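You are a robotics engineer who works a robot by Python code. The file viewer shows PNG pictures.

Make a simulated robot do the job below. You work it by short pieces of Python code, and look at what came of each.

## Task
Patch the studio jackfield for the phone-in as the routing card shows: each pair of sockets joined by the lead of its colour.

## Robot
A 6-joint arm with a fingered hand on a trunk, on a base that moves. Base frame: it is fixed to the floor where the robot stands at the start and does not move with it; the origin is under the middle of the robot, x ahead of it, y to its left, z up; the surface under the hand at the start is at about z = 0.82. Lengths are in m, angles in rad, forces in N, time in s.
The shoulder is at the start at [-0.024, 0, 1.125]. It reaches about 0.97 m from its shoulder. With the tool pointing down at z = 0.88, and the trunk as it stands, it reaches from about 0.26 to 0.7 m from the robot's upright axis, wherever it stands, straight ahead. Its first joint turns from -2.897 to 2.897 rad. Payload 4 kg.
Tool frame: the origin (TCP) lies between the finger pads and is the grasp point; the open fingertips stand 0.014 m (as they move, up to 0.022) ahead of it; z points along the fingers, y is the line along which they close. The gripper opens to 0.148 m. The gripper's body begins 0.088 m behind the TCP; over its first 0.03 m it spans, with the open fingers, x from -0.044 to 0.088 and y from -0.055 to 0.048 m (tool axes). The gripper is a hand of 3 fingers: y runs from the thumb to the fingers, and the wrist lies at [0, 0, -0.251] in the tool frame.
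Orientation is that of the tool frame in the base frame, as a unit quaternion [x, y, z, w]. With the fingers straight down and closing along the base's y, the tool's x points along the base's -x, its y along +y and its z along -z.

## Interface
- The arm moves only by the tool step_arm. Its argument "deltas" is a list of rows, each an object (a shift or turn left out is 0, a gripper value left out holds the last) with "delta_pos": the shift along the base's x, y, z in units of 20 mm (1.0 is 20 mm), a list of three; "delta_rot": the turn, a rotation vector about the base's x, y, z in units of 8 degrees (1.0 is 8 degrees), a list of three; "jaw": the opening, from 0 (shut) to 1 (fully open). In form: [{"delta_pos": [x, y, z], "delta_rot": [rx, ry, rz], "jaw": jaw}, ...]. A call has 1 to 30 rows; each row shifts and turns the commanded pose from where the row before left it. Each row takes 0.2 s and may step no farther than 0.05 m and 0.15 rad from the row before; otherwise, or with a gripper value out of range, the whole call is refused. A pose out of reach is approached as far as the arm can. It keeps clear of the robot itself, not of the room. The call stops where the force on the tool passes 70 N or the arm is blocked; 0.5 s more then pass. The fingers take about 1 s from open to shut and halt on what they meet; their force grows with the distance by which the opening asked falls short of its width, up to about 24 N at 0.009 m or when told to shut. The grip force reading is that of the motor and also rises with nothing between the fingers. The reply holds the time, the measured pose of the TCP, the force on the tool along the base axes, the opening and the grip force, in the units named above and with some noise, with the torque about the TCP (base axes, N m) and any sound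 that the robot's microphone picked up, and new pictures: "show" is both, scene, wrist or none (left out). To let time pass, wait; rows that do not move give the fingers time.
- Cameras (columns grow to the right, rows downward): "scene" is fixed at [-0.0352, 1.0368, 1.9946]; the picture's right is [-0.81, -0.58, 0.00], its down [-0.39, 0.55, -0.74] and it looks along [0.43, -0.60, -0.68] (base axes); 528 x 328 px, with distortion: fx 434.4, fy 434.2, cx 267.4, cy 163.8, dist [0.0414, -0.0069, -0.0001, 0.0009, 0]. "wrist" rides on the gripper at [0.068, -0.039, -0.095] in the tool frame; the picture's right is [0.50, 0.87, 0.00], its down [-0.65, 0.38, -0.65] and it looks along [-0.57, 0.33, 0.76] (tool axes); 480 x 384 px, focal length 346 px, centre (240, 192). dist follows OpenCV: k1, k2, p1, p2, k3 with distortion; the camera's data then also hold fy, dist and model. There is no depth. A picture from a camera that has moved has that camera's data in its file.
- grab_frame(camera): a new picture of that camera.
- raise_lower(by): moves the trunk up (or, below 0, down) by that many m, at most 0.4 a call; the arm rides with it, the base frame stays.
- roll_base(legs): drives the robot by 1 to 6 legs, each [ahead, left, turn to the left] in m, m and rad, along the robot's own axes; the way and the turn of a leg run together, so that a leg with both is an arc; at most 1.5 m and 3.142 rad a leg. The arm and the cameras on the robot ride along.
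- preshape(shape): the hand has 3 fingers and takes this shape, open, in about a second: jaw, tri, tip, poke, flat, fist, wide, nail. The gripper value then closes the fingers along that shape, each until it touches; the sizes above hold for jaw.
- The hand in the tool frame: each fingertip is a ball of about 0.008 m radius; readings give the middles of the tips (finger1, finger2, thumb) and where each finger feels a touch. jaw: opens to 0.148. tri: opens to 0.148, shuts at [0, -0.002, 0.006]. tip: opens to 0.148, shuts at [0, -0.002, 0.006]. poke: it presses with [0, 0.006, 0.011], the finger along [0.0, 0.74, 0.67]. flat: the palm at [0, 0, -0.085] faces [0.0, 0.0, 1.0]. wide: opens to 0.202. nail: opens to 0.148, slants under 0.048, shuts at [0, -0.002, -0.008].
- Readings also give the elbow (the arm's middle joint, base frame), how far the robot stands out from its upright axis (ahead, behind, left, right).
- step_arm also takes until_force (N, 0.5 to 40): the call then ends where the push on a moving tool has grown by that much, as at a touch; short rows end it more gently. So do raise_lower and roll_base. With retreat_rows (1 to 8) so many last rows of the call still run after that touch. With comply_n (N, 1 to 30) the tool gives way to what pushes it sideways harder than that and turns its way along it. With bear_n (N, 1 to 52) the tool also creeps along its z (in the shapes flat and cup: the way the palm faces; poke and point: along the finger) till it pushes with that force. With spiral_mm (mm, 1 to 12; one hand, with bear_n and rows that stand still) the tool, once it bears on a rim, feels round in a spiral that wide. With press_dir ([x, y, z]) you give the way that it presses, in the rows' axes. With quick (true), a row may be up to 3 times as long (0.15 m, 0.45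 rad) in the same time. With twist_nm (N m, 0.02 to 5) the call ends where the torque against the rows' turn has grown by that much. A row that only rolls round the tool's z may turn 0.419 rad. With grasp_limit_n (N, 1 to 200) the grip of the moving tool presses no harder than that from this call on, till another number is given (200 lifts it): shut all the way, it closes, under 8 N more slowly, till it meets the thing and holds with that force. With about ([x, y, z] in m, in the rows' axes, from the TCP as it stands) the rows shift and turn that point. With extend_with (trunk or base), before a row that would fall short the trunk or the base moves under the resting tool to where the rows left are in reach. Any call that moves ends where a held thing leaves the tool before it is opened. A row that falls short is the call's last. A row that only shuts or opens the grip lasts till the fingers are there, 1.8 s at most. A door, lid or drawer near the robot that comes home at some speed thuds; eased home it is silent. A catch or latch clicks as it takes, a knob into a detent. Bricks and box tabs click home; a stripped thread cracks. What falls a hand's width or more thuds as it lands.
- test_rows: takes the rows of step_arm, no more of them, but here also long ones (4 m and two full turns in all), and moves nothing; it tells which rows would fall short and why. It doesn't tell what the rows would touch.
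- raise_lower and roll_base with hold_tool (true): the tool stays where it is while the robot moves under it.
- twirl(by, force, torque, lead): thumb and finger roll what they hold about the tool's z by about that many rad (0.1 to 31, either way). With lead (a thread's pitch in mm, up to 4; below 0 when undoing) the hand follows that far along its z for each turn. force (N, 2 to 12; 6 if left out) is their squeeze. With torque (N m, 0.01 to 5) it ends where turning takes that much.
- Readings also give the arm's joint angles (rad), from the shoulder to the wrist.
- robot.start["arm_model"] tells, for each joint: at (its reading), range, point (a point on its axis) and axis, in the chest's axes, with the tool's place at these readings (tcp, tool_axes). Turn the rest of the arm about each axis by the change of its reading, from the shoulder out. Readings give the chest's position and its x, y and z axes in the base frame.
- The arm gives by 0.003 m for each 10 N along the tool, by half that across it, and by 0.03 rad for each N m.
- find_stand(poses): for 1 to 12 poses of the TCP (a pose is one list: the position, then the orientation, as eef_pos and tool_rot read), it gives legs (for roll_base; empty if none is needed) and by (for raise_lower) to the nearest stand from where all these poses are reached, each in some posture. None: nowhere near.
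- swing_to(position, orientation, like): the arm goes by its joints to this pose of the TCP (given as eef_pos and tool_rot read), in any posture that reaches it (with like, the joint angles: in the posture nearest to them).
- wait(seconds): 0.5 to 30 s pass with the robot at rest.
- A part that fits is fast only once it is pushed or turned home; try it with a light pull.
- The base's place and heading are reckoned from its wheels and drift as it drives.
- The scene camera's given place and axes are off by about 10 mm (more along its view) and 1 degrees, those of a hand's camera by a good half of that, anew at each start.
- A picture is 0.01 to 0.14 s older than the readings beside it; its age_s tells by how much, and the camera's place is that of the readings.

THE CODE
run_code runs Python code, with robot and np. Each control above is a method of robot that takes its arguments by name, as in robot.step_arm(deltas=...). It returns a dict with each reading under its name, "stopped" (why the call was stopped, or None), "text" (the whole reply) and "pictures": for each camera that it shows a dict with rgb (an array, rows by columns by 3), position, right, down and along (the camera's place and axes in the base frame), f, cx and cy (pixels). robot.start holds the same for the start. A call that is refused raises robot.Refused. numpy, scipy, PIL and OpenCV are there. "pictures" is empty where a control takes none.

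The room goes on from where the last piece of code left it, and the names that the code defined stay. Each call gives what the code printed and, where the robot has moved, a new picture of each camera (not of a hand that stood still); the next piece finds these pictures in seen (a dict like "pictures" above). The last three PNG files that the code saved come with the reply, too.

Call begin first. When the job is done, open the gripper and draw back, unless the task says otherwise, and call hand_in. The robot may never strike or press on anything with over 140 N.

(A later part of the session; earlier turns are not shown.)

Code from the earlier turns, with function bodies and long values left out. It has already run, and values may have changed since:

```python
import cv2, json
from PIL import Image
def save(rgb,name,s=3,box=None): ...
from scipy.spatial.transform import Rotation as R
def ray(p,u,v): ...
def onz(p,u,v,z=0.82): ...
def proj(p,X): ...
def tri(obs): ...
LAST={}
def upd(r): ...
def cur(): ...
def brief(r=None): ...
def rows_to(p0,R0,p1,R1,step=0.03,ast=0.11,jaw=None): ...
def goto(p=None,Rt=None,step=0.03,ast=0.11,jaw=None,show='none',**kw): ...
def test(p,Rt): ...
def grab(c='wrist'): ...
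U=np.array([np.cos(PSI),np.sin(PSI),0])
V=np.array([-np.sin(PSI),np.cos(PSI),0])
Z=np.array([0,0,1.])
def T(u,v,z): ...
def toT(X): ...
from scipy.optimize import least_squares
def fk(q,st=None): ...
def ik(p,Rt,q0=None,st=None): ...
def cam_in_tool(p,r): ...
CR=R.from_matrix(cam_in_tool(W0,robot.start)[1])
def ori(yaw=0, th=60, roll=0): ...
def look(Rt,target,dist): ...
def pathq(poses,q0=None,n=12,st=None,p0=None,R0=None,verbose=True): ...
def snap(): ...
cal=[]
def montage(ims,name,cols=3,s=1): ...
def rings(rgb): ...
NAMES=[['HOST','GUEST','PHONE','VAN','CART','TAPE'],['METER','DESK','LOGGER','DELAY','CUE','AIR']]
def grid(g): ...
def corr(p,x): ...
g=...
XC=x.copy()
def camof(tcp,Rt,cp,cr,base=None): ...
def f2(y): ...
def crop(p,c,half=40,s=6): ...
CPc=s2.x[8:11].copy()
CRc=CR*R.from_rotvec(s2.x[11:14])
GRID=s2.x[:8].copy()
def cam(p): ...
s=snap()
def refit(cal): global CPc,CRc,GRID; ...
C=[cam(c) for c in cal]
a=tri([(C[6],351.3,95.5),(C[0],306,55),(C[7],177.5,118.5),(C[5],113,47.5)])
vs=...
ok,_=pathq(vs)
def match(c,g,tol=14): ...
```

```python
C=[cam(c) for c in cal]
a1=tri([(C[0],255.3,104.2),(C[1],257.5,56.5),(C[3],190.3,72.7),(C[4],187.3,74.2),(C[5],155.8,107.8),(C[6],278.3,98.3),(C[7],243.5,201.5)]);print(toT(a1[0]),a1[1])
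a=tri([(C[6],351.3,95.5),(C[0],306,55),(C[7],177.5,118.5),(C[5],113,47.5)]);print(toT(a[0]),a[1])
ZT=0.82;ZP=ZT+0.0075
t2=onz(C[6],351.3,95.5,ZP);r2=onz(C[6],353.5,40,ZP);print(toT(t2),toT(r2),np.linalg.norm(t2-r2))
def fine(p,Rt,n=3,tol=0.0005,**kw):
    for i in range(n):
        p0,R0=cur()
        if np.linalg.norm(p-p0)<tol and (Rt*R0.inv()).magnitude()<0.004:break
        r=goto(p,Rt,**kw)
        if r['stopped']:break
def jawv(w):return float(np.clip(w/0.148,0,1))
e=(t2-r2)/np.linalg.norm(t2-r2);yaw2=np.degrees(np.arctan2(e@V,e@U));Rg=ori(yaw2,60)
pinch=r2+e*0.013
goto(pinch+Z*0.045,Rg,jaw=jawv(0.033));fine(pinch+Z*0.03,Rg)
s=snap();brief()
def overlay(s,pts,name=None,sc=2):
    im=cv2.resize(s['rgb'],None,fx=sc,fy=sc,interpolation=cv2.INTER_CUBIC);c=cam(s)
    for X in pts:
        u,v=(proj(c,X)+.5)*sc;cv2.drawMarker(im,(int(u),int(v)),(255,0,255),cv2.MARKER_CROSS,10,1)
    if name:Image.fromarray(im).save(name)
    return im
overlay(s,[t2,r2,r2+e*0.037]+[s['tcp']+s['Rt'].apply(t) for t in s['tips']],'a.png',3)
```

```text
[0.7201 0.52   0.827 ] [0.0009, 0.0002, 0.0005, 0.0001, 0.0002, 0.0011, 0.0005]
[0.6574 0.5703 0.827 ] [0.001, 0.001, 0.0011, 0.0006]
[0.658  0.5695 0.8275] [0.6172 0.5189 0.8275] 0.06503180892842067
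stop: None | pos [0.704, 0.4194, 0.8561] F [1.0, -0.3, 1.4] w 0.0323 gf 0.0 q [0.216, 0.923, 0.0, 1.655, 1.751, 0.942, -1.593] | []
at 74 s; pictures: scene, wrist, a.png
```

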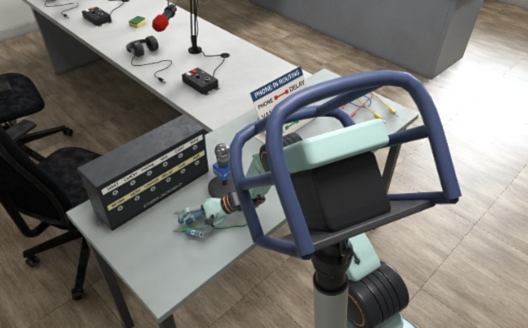

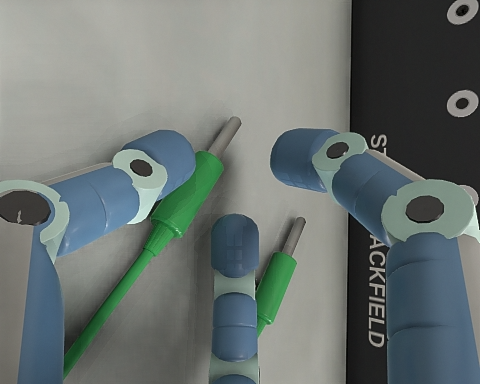

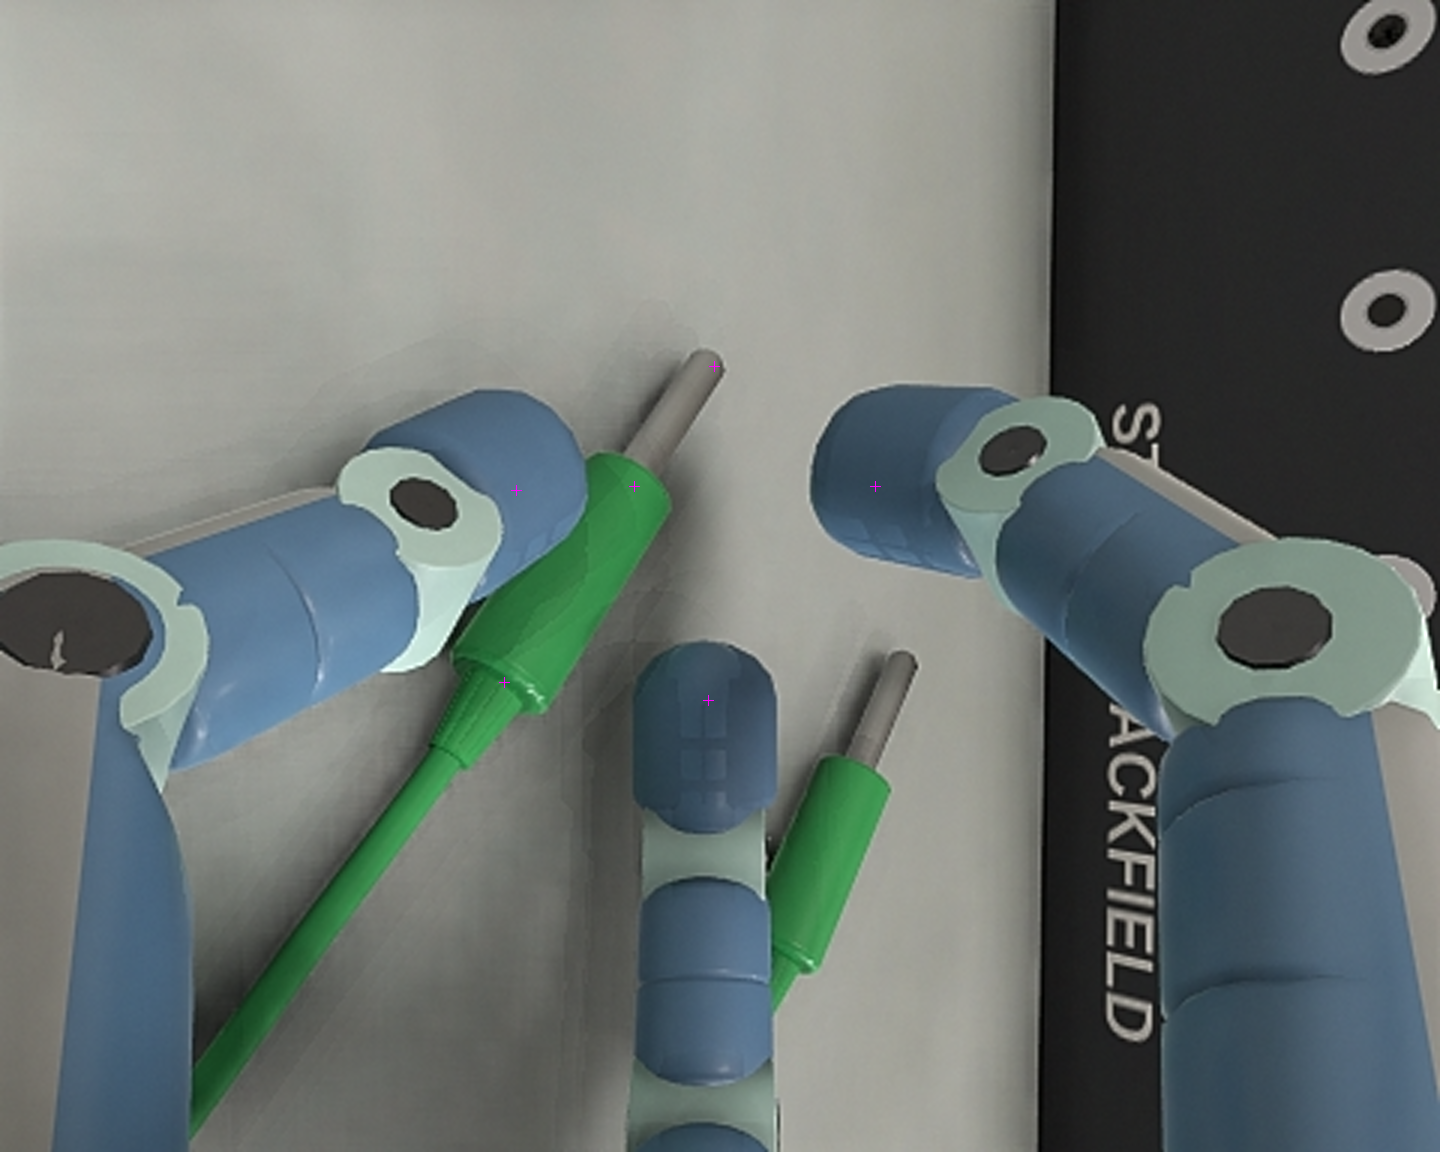

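```python
def step(d,n=1,jaw=None,**kw):
    row={'delta_pos':list(map(float,np.array(d)/n/0.02))}
    if jaw is not None:row['jaw']=jaw
    return upd(robot.step_arm(deltas=[dict(row) for _ in range(n)],**kw))
def tipsw():
    p,Rt=cur();return np.array([toT(p+Rt.apply(t)) for t in LAST['fingertips']])
step(-Z*0.008,2)
step(-Z*0.012,12,until_force=2.0);print(LAST['text']);print(tipsw())
ims=[snap()['rgb']]
step(-Z*0.0015,2,jaw=jawv(0.025));brief();print(tipsw())
ims.append(snap()['rgb'])
montage(ims,'a.png',2,2)
```

```text
clock: 77.0
eef_pos: [0.7037, 0.4185, 0.8429]
tool_rot: [0.7, 0.508, 0.5, -0.051]
force: [0.0, -0.5, 0.9]
wrist_torque: [0.0, 0.0, -0.01]
width: 0.0323
grip_force: 0.0
shape: tri
fingertips: [[0.0212, 0.0118, 0.0059], [-0.0209, 0.0129, 0.0056], [-0.0002, -0.0249, 0.0055]]
touch: [-, -, [-0.0051, -0.0263, 0.015]]
joint angles: [0.22, 0.955, 0.0, 1.639, 1.759, 0.946, -1.613]
elbow: [0.3853, 0.347, 1.2676]
joints allow a turn about the tool's z of: [4.538, -1.396]
trunk travel left (down, up): [-0.275, 0.042]
robot x, y, heading: [0.0798, 0.4734, -0.176]
stands out: [0.652, 0.278, 0.356, 0.26]
chest position: [0.0282, 0.482, 1.1301]
chest axes: [[0.9762, -0.1722, -0.1322], [0.1737, 0.9848, 0.0], [0.1302, -0.0229, 0.9912]]
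stopped in row 8: the force on the tool changed by as much as was asked; the commanded pose now lies on the row's line, as far along as the tool got
[[0.6347 0.5433 0.8611]
 [0.6407 0.5154 0.8301]
 [0.6067 0.5419 0.8292]]
stop: stopped in row 2: the held thing left the tool; the commanded pose is now the measured one | pos [0.7027, 0.4169, 0.8424] F [-0.4, 0.4, 0.0] w 0.0243 gf 0.0 q [0.222, 0.955, 0.0, 1.641, 1.759, 0.948, -1.614] | []
[[0.6331 0.5394 0.8576]
 [0.6395 0.5163 0.8289]
 [0.6105 0.5398 0.8301]]
at 79 s; pictures: scene, wrist, a.png
```

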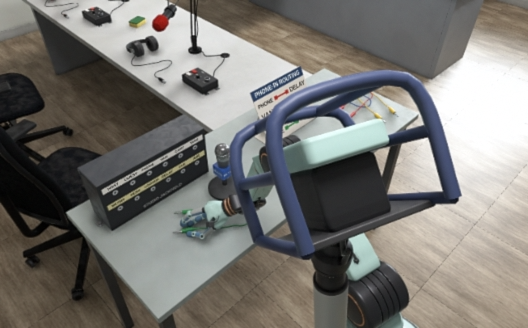

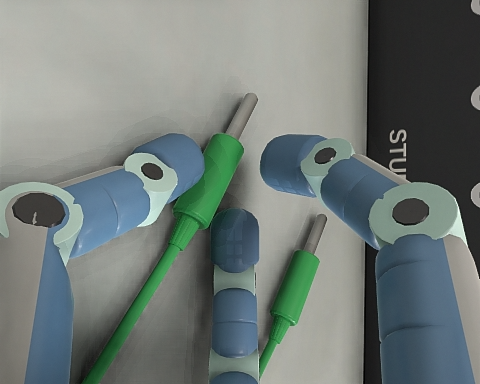

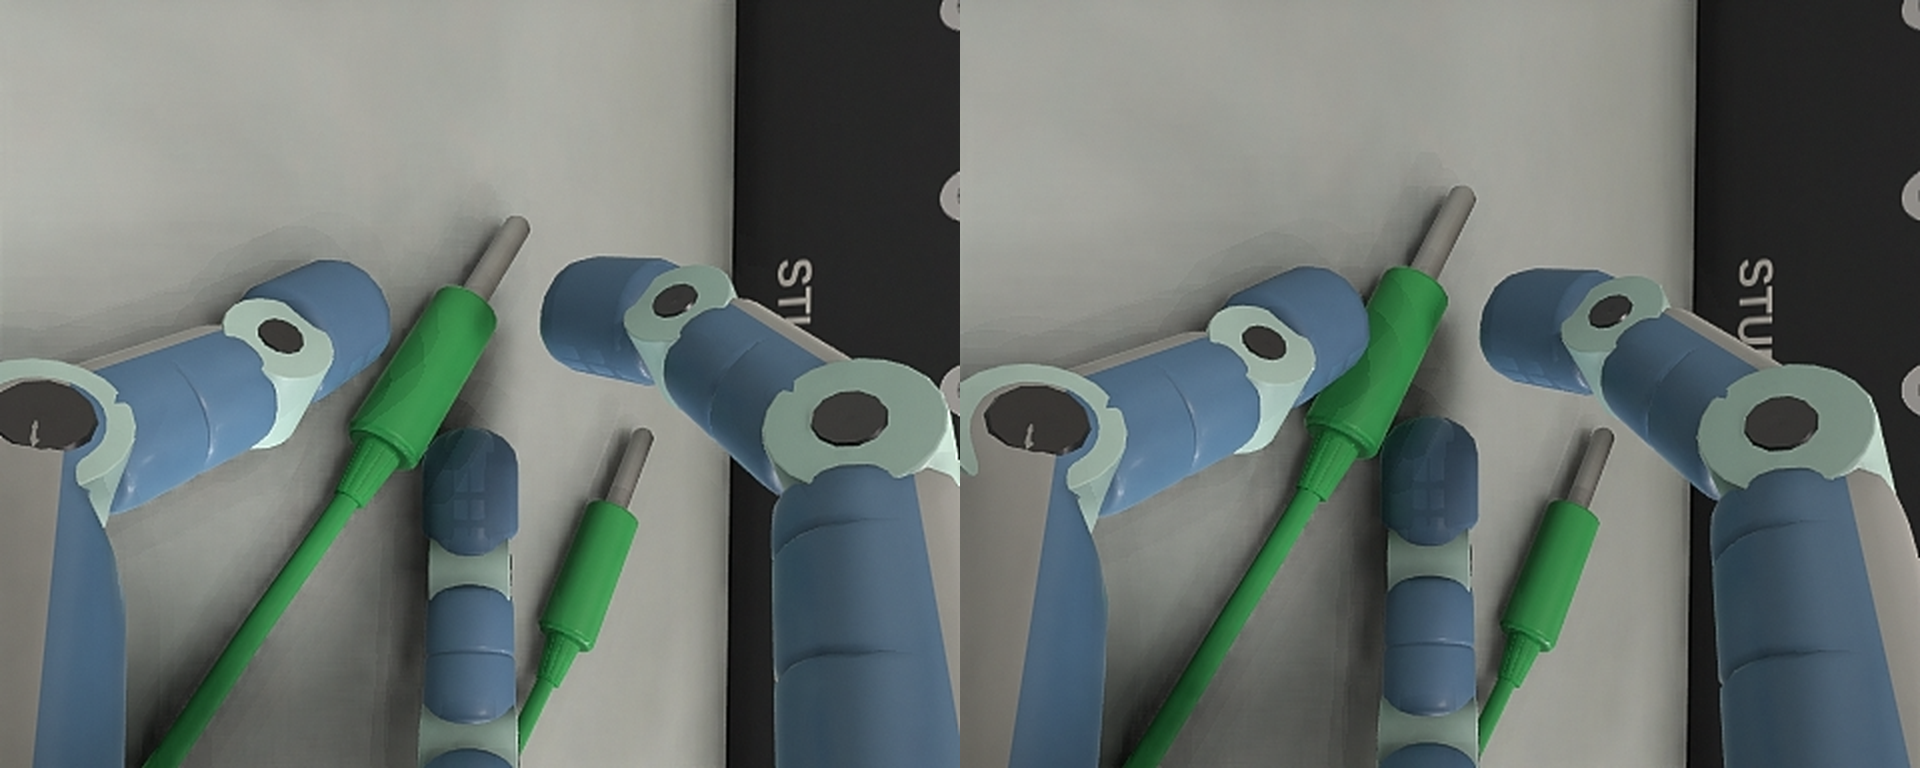

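```python
def touch():
    return [l for l in LAST['text'].split('\n') if l.startswith('touch')]
ims=[]
step(-Z*0.0008,1)
for w in (0.019,0.015,0.011):
    step(Z*0,1,jaw=jawv(w));brief();print(LAST['fingertips']);print(tipsw())
    ims.append(snap()['rgb'])
montage(ims,'a.png',3,1.3)
```

```text
stop: None | pos [0.7018, 0.4165, 0.8423] F [2.0, -0.4, 0.9] w 0.0197 gf 2.8 q [0.222, 0.956, 0.0, 1.639, 1.759, 0.948, -1.614] | ['touch: [-, [-0.0115, 0.0009, 0.0042], [-0.005, -0.0103, 0.007]]']
[[0.0119, 0.0074, 0.0041], [-0.0125, 0.0082, 0.0044], [-0.0003, -0.015, 0.0049]]
[[0.6297 0.5353 0.8524]
 [0.6336 0.5194 0.8343]
 [0.613  0.5357 0.8331]]
stop: None | pos [0.7018, 0.4166, 0.8418] F [-0.5, -0.5, -0.2] w 0.0155 gf 5.3 q [0.222, 0.956, 0.0, 1.639, 1.759, 0.948, -1.616] | ['touch: [-, [-0.01, 0.002, 0.0062], [-0.005, -0.0095, 0.0072]]']
[[0.0087, 0.005, 0.0028], [-0.01, 0.0077, 0.0037], [-0.0001, -0.0143, 0.0055]]
[[0.6274 0.5333 0.8491]
 [0.6324 0.5208 0.8358]
 [0.6139 0.5361 0.8328]]
stop: None | pos [0.7017, 0.4164, 0.8428] F [-1.1, -0.2, 2.8] w 0.012 gf 7.3 q [0.222, 0.955, 0.0, 1.641, 1.759, 0.948, -1.616] | []
[[0.0042, 0.0018, 0.0013], [-0.0063, 0.0081, 0.003], [-0.0002, -0.0099, 0.0046]]
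[[0.6244 0.5302 0.8461]
 [0.6319 0.5224 0.8401]
 [0.617  0.5337 0.836 ]]
at 84 s; pictures: scene, wrist, a.png
```

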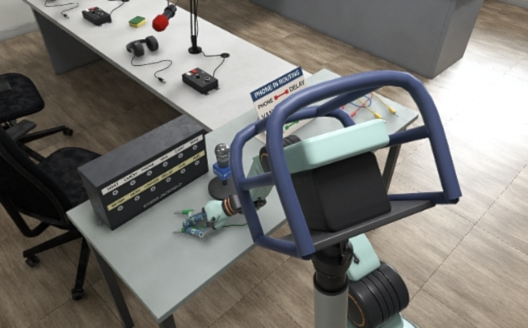

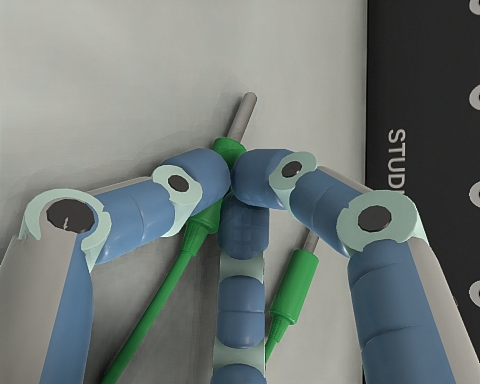

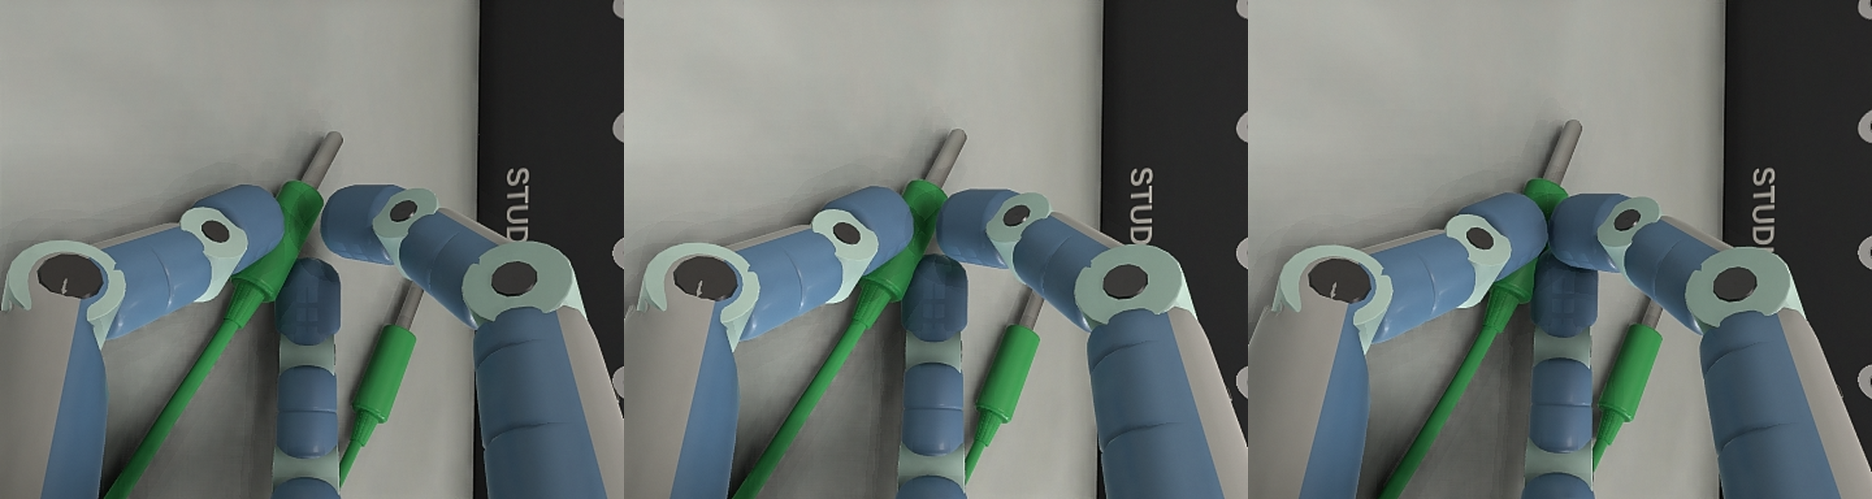

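```python
step(Z*0.002,1,jaw=jawv(0.034));step(Z*0,1,jaw=jawv(0.034));brief()
s=snap();print(tipsw())
Image.fromarray(crop(s,(215,170),100,5)).save('a.png')
```

```text
stop: None | pos [0.7013, 0.4165, 0.8434] F [0.2, 0.8, 0.2] w 0.0338 gf 0.1 q [0.222, 0.951, 0.0, 1.642, 1.758, 0.948, -1.613] | []
[[0.6334 0.5418 0.8624]
 [0.6374 0.5134 0.83  ]
 [0.6049 0.5403 0.8298]]
at 86 s; pictures: scene, wrist, a.png
```

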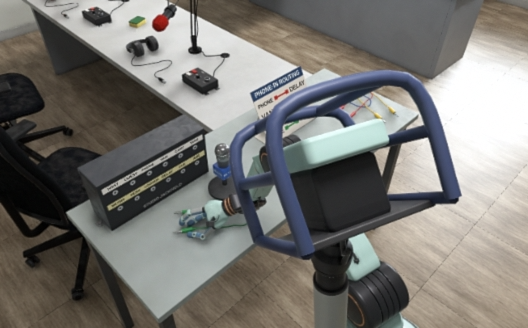

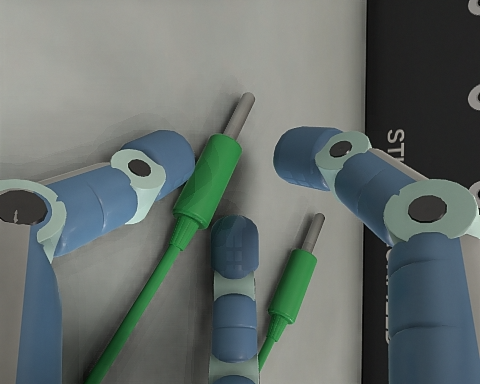

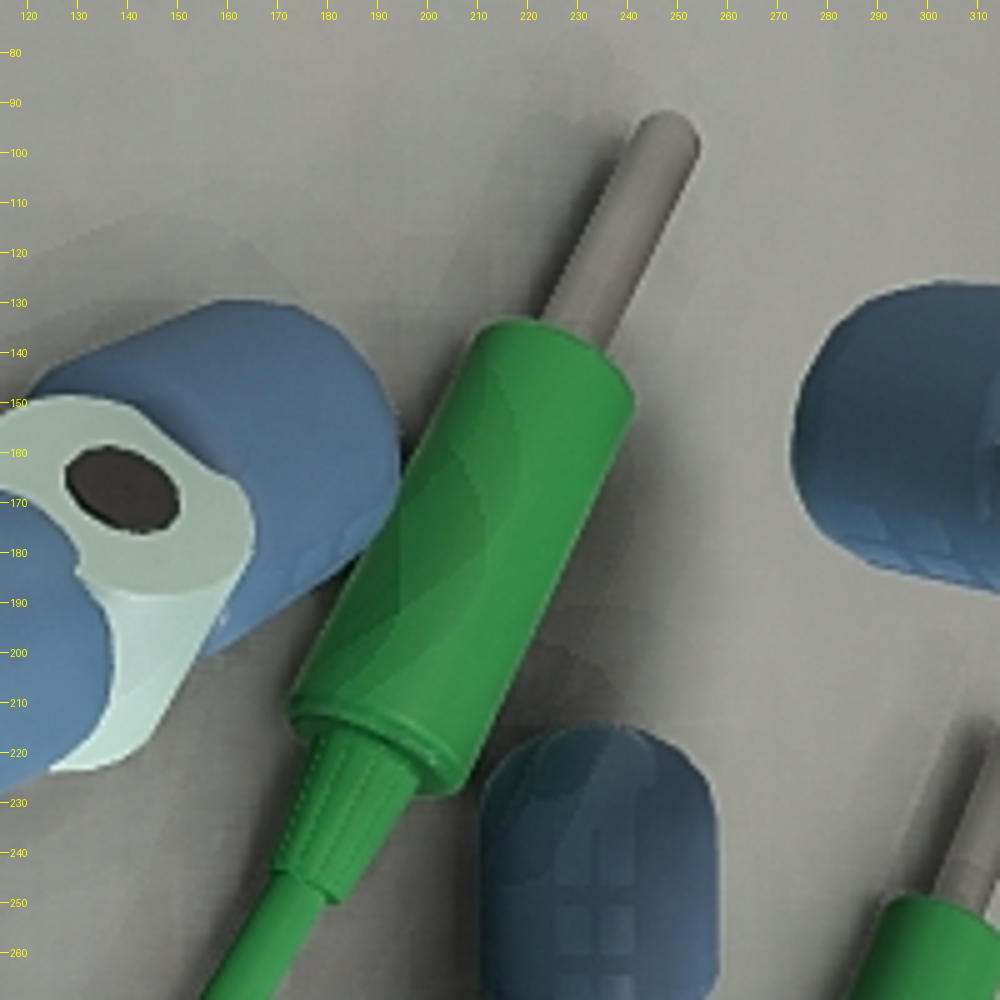

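```python
c=cam(s);tb=onz(c,247.5,98.5,ZP);rr=onz(c,189.5,219.5,ZP);e=(tb-rr)/np.linalg.norm(tb-rr);yaw2=np.degrees(np.arctan2(e@V,e@U));print(toT(tb),toT(rr),np.linalg.norm(tb-rr),yaw2)
Rg=ori(yaw2,60);pinch=rr+e*0.015
fine(pinch+Z*0.017,Rg);brief()
ims=[]
for w,dz in ((0.029,0.004),(0.025,0.002),(0.022,0.0015),(0.019,0.001)):
    step(-Z*dz,2,jaw=jawv(w));step(Z*0,2);brief();print(LAST['mean force'] if 'mean force' in LAST else '',LAST['fingertips']);print(tipsw()[:,2])
    ims.append(grab()['rgb'][60:300,120:360])
montage(ims,'a.png',4,1.8)
```

```text
[0.6481 0.5737 0.8275] [0.6154 0.5192 0.8275] 0.0635491698635945 59.04864962664331
stop: None | pos [0.7033, 0.4214, 0.8447] F [0.3, 0.1, 0.8] w 0.0338 gf 0.0 q [0.234, 0.991, 0.0, 1.52, 1.56, 1.009, -1.501] | []
stop: stopped in row 1: the held thing left the tool; the commanded pose is now the measured one | pos [0.7012, 0.4205, 0.8423] F [-0.7, 0.5, 2.1] w 0.0298 gf 0.1 q [0.234, 0.997, 0.0, 1.522, 1.566, 1.009, -1.51] | ['touch: [-, [-0.0273, 0.0101, 0.0113], [-0.0048, -0.0244, 0.0152]]']
[0.18, -0.03, 3.63] [[0.0197, 0.0112, 0.006], [-0.0207, 0.0121, 0.0065], [0.0004, -0.0224, 0.0062]]
[0.859  0.8286 0.83  ]
stop: None | pos [0.7027, 0.4209, 0.8396] F [1.0, -0.5, 5.1] w 0.0246 gf 0.0 q [0.234, 1.0, 0.0, 1.52, 1.567, 1.009, -1.513] | ['touch: [-, [-0.0244, 0.0098, 0.0116], [-0.0042, -0.0221, 0.0153]]']
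[0.06, -0.25, 5.2] [[0.0178, 0.0094, 0.0059], [-0.0172, 0.0115, 0.0055], [0.0006, -0.0196, 0.0061]]
[0.8541 0.8288 0.8286]
stop: None | pos [0.7015, 0.4216, 0.8386] F [0.4, -0.7, 5.1] w 0.021 gf 0.3 q [0.234, 1.005, 0.0, 1.518, 1.569, 1.009, -1.517] | ['touch: [-, [-0.0345, 0.0129, -0.0047], [-0.0053, -0.0161, 0.011]]']
[0.4, -0.27, 4.45] [[0.015, 0.0076, 0.0051], [-0.0129, 0.0094, 0.005], [0.0, -0.016, 0.0049]]
[0.8506 0.8304 0.8293]
stop: None | pos [0.7022, 0.4224, 0.8372] F [-1.3, 0.4, 6.2] w 0.0192 gf 0.7 q [0.234, 1.005, 0.0, 1.518, 1.569, 1.011, -1.517] | ['touch: [-, [-0.0097, 0.0025, 0.0064], [-0.0039, -0.0138, 0.0111]]']
[-0.58, -0.35, 5.18] [[0.0128, 0.0079, 0.005], [-0.0126, 0.0086, 0.006], [-0.0004, -0.016, 0.0053]]
[0.8478 0.8284 0.8274]
at 95 s; pictures: scene, wrist, a.png
```

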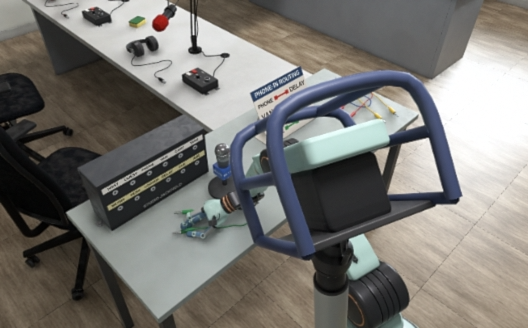

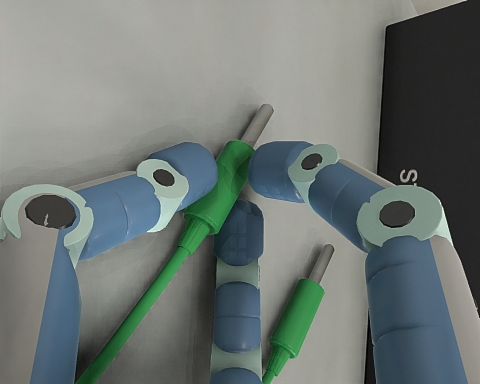

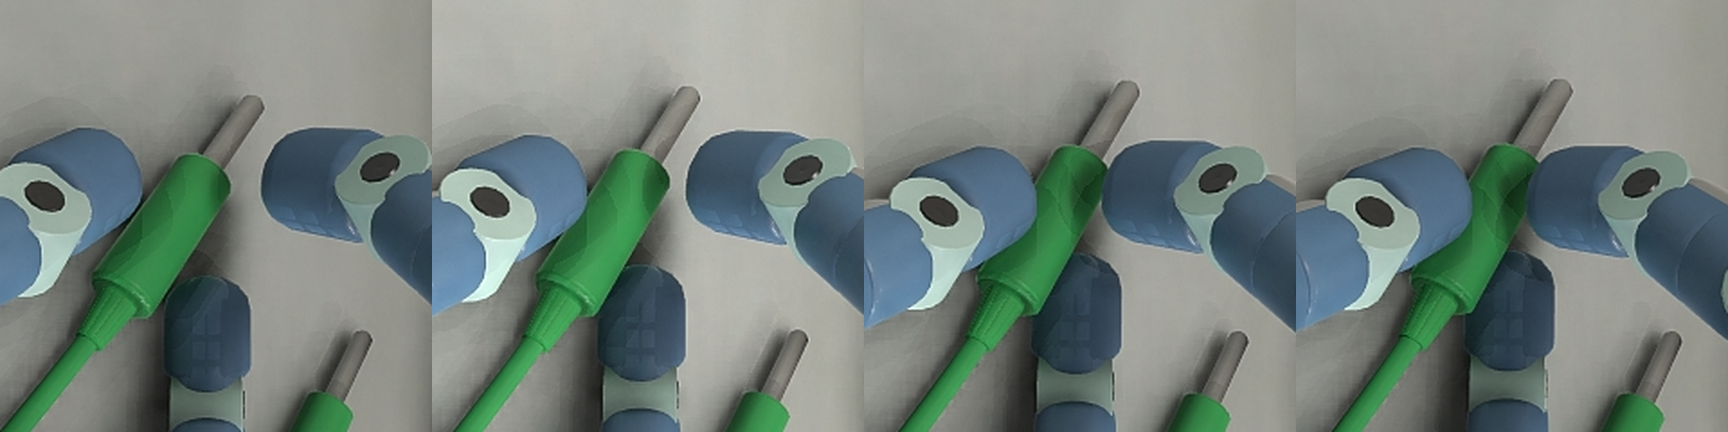

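```python
ims=[]
def rep():
    print('w',LAST['width'],'gf',LAST['grip_force'],'F',LAST.get('mean force',LAST['force']),'z',LAST['eef_pos'][2],'tips',LAST['fingertips'],touch(),tipsw()[:,2],LAST['stopped'])
for w,dz in ((0.0155,0.0005),(0.012,0.0),(0.008,0.0)):
    step(-Z*dz,1,jaw=jawv(w));step(Z*0,2);rep()
    ims.append(grab()['rgb'][60:300,120:360])
montage(ims,'a.png',4,2)
```

```text
w 0.017 gf 4.1 F [-1.2, -0.03, 4.97] z 0.837 tips [[0.0077, 0.0054, 0.0023], [-0.0111, 0.0096, 0.0052], [0.0, -0.0148, 0.0052]] ['touch: [-, [-0.0105, 0.0028, 0.0059], [-0.0042, -0.012, 0.007]]'] [0.844  0.8301 0.8281] None
w 0.0166 gf 12.9 F [-0.61, 0.45, 5.0] z 0.837 tips [[0.0042, 0.0021, 0.0014], [-0.0092, 0.0081, 0.0043], [0.0, -0.0148, 0.0052]] ['touch: [[0.0018, 0.0007, 0.0092], [-0.0081, 0.0028, 0.005], [-0.0028, -0.0107, 0.0053]]'] [0.8404 0.8314 0.8281] None
w 0.0152 gf 18.7 F [-0.1, 0.21, 6.28] z 0.8386 tips [[0.0039, 0.0016, 0.0018], [-0.0091, 0.0068, 0.0044], [0.0011, -0.0141, 0.0046]] ['touch: [[0.0012, -0.0009, 0.0092], [-0.0084, 0.0021, 0.0062], [-0.003, -0.0102, 0.0046]]'] [0.8414 0.8325 0.8311] None
at 99 s; pictures: scene, wrist, a.png
```

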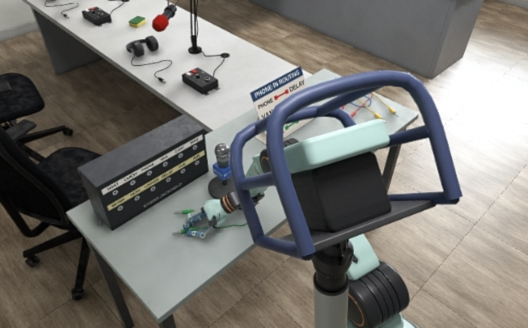

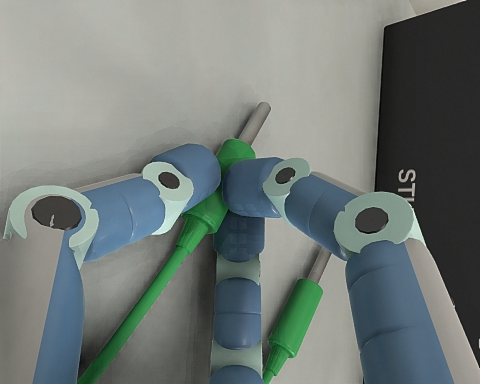

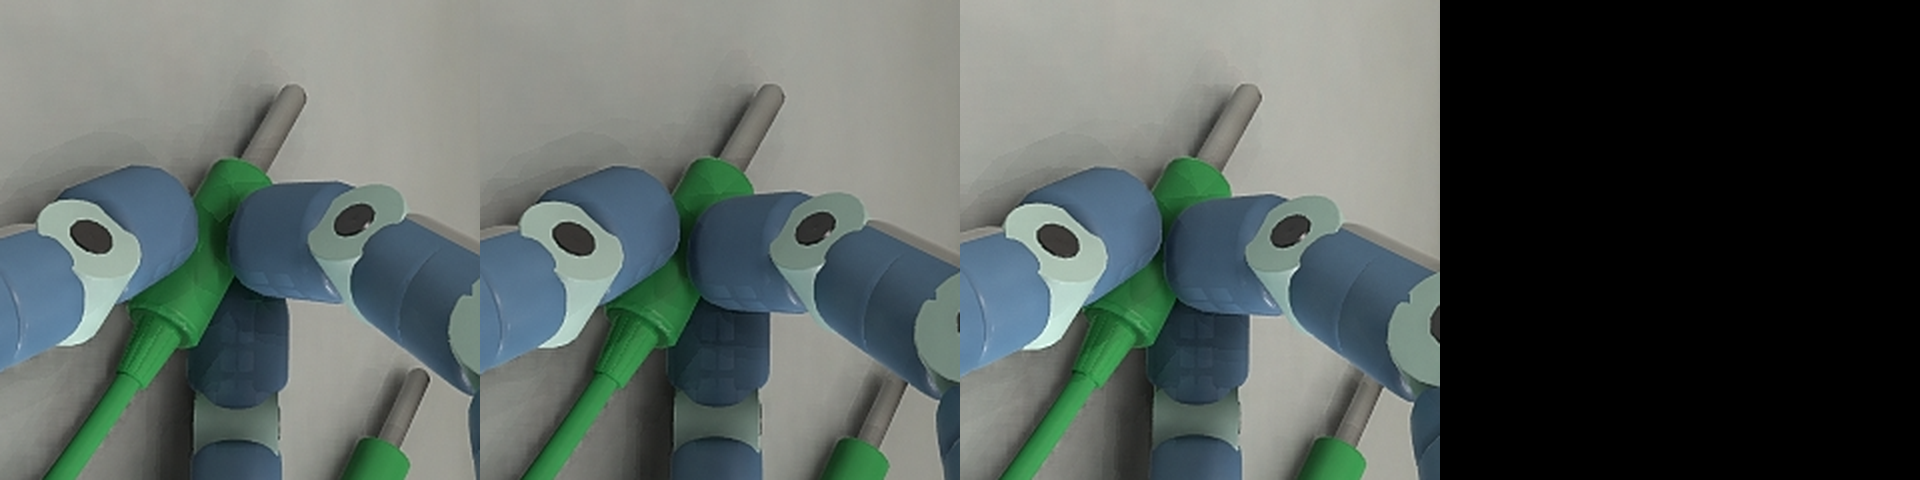

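```python
ims=[]
for dz in (0.003,0.003,0.004):
    step(Z*dz,2);step(Z*0,2);rep()
    ims.append(grab()['rgb'][60:300,120:360])
montage(ims,'a.png',3,2)
```

```text
w 0.0156 gf 14.5 F [-0.39, -0.29, 0.94] z 0.8395 tips [[0.0032, 0.0019, 0.0006], [-0.0111, 0.0072, 0.005], [-0.0003, -0.0152, 0.0049]] ['touch: [[-0.0003, 0.0004, 0.0073], [-0.0096, 0.0016, 0.0049], [-0.0043, -0.0104, 0.0054]]'] [0.8424 0.8317 0.8303] None
w 0.0156 gf 14.7 F [-0.06, -0.29, -0.39] z 0.841 tips [[0.0027, 0.0019, 0.001], [-0.0111, 0.0058, 0.0046], [0.0005, -0.014, 0.0038]] ['touch: [[-0.0008, -0.0006, 0.0054], [-0.0101, 0.0022, 0.005], [-0.0018, -0.0106, 0.0056]]'] [0.8434 0.8328 0.8335] None
w 0.0161 gf 15.5 F [0.01, -0.08, 0.0] z 0.8446 tips [[0.0039, 0.002, 0.001], [-0.0104, 0.006, 0.0035], [0.0001, -0.0127, 0.0039]] ['touch: [[-0.0012, -0.0009, 0.0036], [-0.0089, 0.0025, 0.0057], [-0.0033, -0.0104, 0.0046]]'] [0.8479 0.8376 0.8373] None
at 104 s; pictures: scene, wrist, a.png
```

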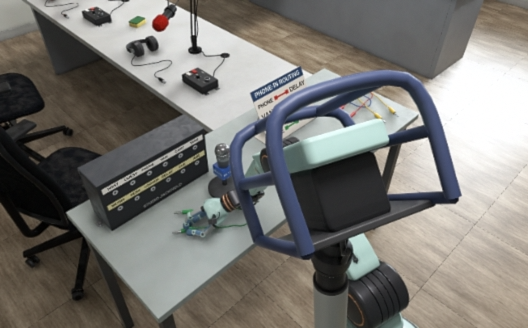

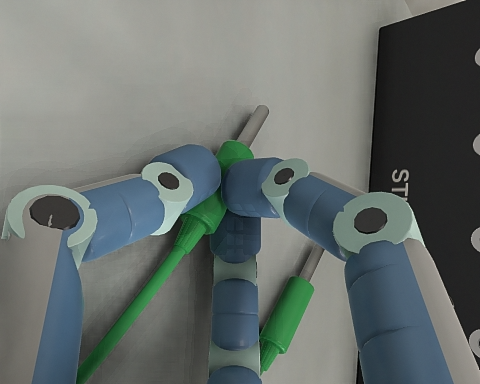

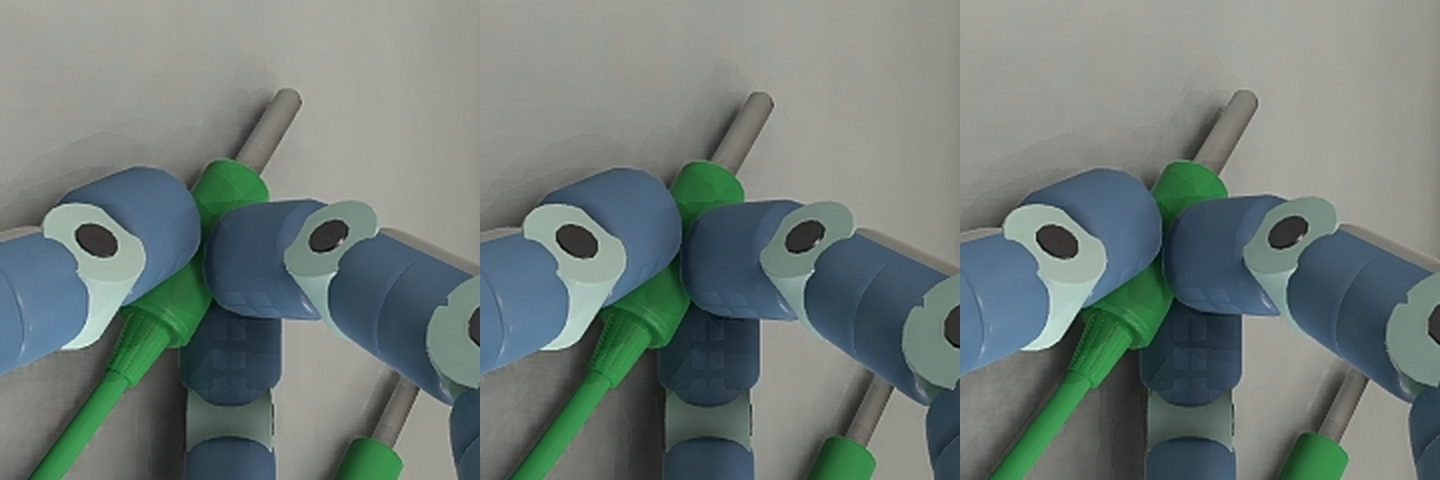

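```python
ims=[]
step(Z*0.012,4);step(Z*0,2);rep();ims.append(grab()['rgb'][60:300,120:360])
for i in range(3):
    upd(robot.wait(seconds=5));rep();ims.append(grab()['rgb'][60:300,120:360])
montage(ims,'a.png',4,2)
```

```text
w 0.0164 gf 16.3 F [-0.05, -0.35, 0.04] z 0.8576 tips [[0.0039, 0.002, 0.001], [-0.0104, 0.006, 0.0035], [0.0001, -0.0127, 0.0039]] ['touch: [[-0.0005, -0.0009, 0.0034], [-0.0081, 0.0016, 0.0059], [-0.0033, -0.0099, 0.0053]]'] [0.8609 0.8506 0.8503] None
w 0.0156 gf 14.0 F [-0.07, 0.2, -0.21] z 0.8576 tips [[0.0042, 0.0035, 0.0015], [-0.0104, 0.006, 0.0035], [0.0001, -0.0127, 0.0039]] ['touch: [[-0.0012, 0.0003, 0.0046], [-0.0089, 0.002, 0.0045], [-0.0029, -0.0099, 0.0056]]'] [0.8615 0.8506 0.8503] None
w 0.0158 gf 14.9 F [-0.09, 0.01, -0.43] z 0.8576 tips [[0.0026, 0.0019, 0.0005], [-0.0104, 0.006, 0.0035], [0.0001, -0.0127, 0.0039]] ['touch: [[-0.0012, -0.0009, 0.0061], [-0.0088, 0.0034, 0.0041], [-0.0031, -0.0093, 0.0047]]'] [0.8601 0.8506 0.8503] None
w 0.016 gf 13.8 F [-0.05, 0.03, -0.18] z 0.8577 tips [[0.0036, 0.0031, 0.002], [-0.0104, 0.006, 0.0035], [0.0001, -0.0127, 0.0039]] ['touch: [[-0.0025, 0.0018, 0.0045], [-0.0088, 0.0028, 0.0047], [-0.0038, -0.0095, 0.005]]'] [0.8607 0.8507 0.8504] None
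at 121 s; pictures: scene, wrist, a.png
```

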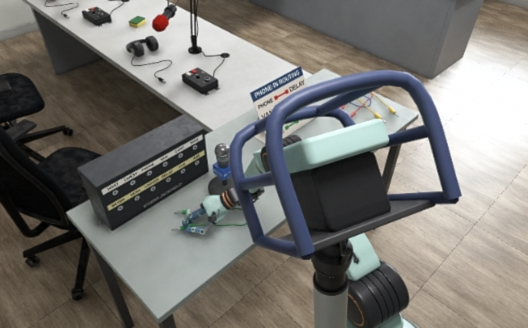

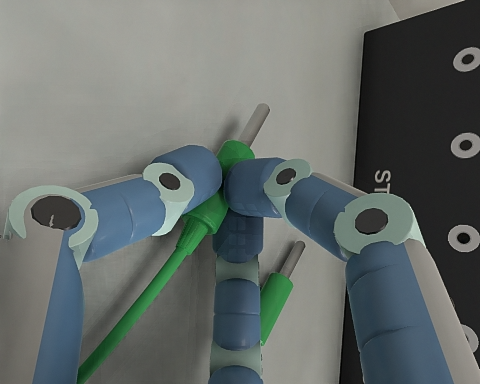

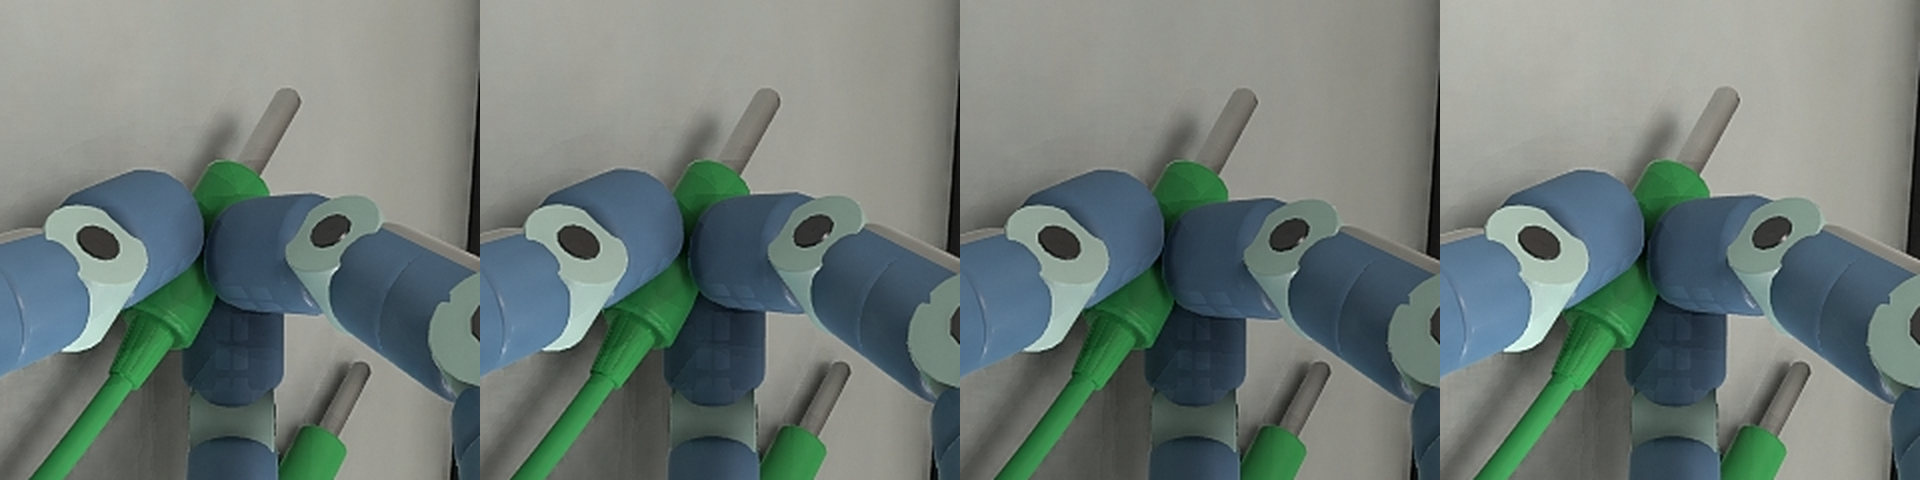

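```python
s=snap()
Image.fromarray(crop(s,(225,175),90,5)).save('a.png')
SOCK={n:i for i,n in enumerate(NAMES[0]+NAMES[1])}
def sock(n):return grid(GRID)[SOCK[n]]
def nrm():return R.from_euler('z',GRID[3]).apply(U)
for n in['DESK','LOGGER','DELAY','CUE','HOST','PHONE','VAN','TAPE']:
    p=sock(n)-U*0.04+Z*0.01
    print(n,toT(sock(n)),ik(p,ori(0,60),[0,.8,0,1.6,2.5,.6,-2])[0].round(2),ik(p,ori(0,60),[0,.8,0,1.6,0,-.6,1])[0].round(2))
print(robot.test_rows(deltas=rows_to(*cur(),sock('LOGGER')-U*0.1+Z*0.01,ori(0,60)))['text'])
```

```text
DESK [0.8034 0.5997 0.9   ] [-0.21  0.9   0.    1.46  3.61  0.43 -2.45] [-0.21  0.9   0.    1.46  0.47 -0.43  0.69]
LOGGER [0.8029 0.5354 0.9   ] [-0.1   0.88  0.    1.5   3.36  0.43 -2.26] [-0.1   0.88  0.    1.5   0.22 -0.43  0.89]
DELAY [0.8024 0.471  0.9   ] [ 0.01  0.87  0.    1.52  3.11  0.43 -2.07] [ 0.01  0.87  0.    1.52 -0.03 -0.43  1.07]
CUE [0.8019 0.4066 0.9   ] [ 0.12  0.88  0.    1.5   2.86  0.43 -1.89] [ 0.12  0.88  0.    1.5  -0.28 -0.43  1.26]
HOST [0.8038 0.6641 0.9753] [-0.32  0.8   0.    1.41  4.07  0.37 -2.87] [-0.32  0.8   0.    1.41  0.93 -0.37  0.28]
PHONE [0.8029 0.5354 0.9753] [-0.11  0.73  0.    1.54  3.44  0.32 -2.34] [-0.11  0.73  0.    1.54  0.29 -0.32  0.8 ]
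VAN [0.8024 0.471  0.9753] [ 0.01  0.73  0.    1.55  3.1   0.31 -2.06] [ 0.01  0.73  0.    1.55 -0.05 -0.31  1.08]
TAPE [0.8015 0.3423 0.9753] [ 0.23  0.76  0.    1.48  2.44  0.35 -1.52] [ 0.23  0.76  0.    1.48 -0.7  -0.35  1.62]
would fall short: row 9, 10 (row 9: joint 4 at its end (1 is at the shoulder); short by 0.009 m and 0.105 rad; another posture of the arm reaches the last pose; with extend_with the robot looks for a place from which the rows are in reach)
fingertips at the last pose, as now bent (base frame): [[0.786, 0.411, 0.913], [0.781, 0.401, 0.903], [0.784, 0.424, 0.901]]
at 121 s; pictures: scene, wrist, a.png
```

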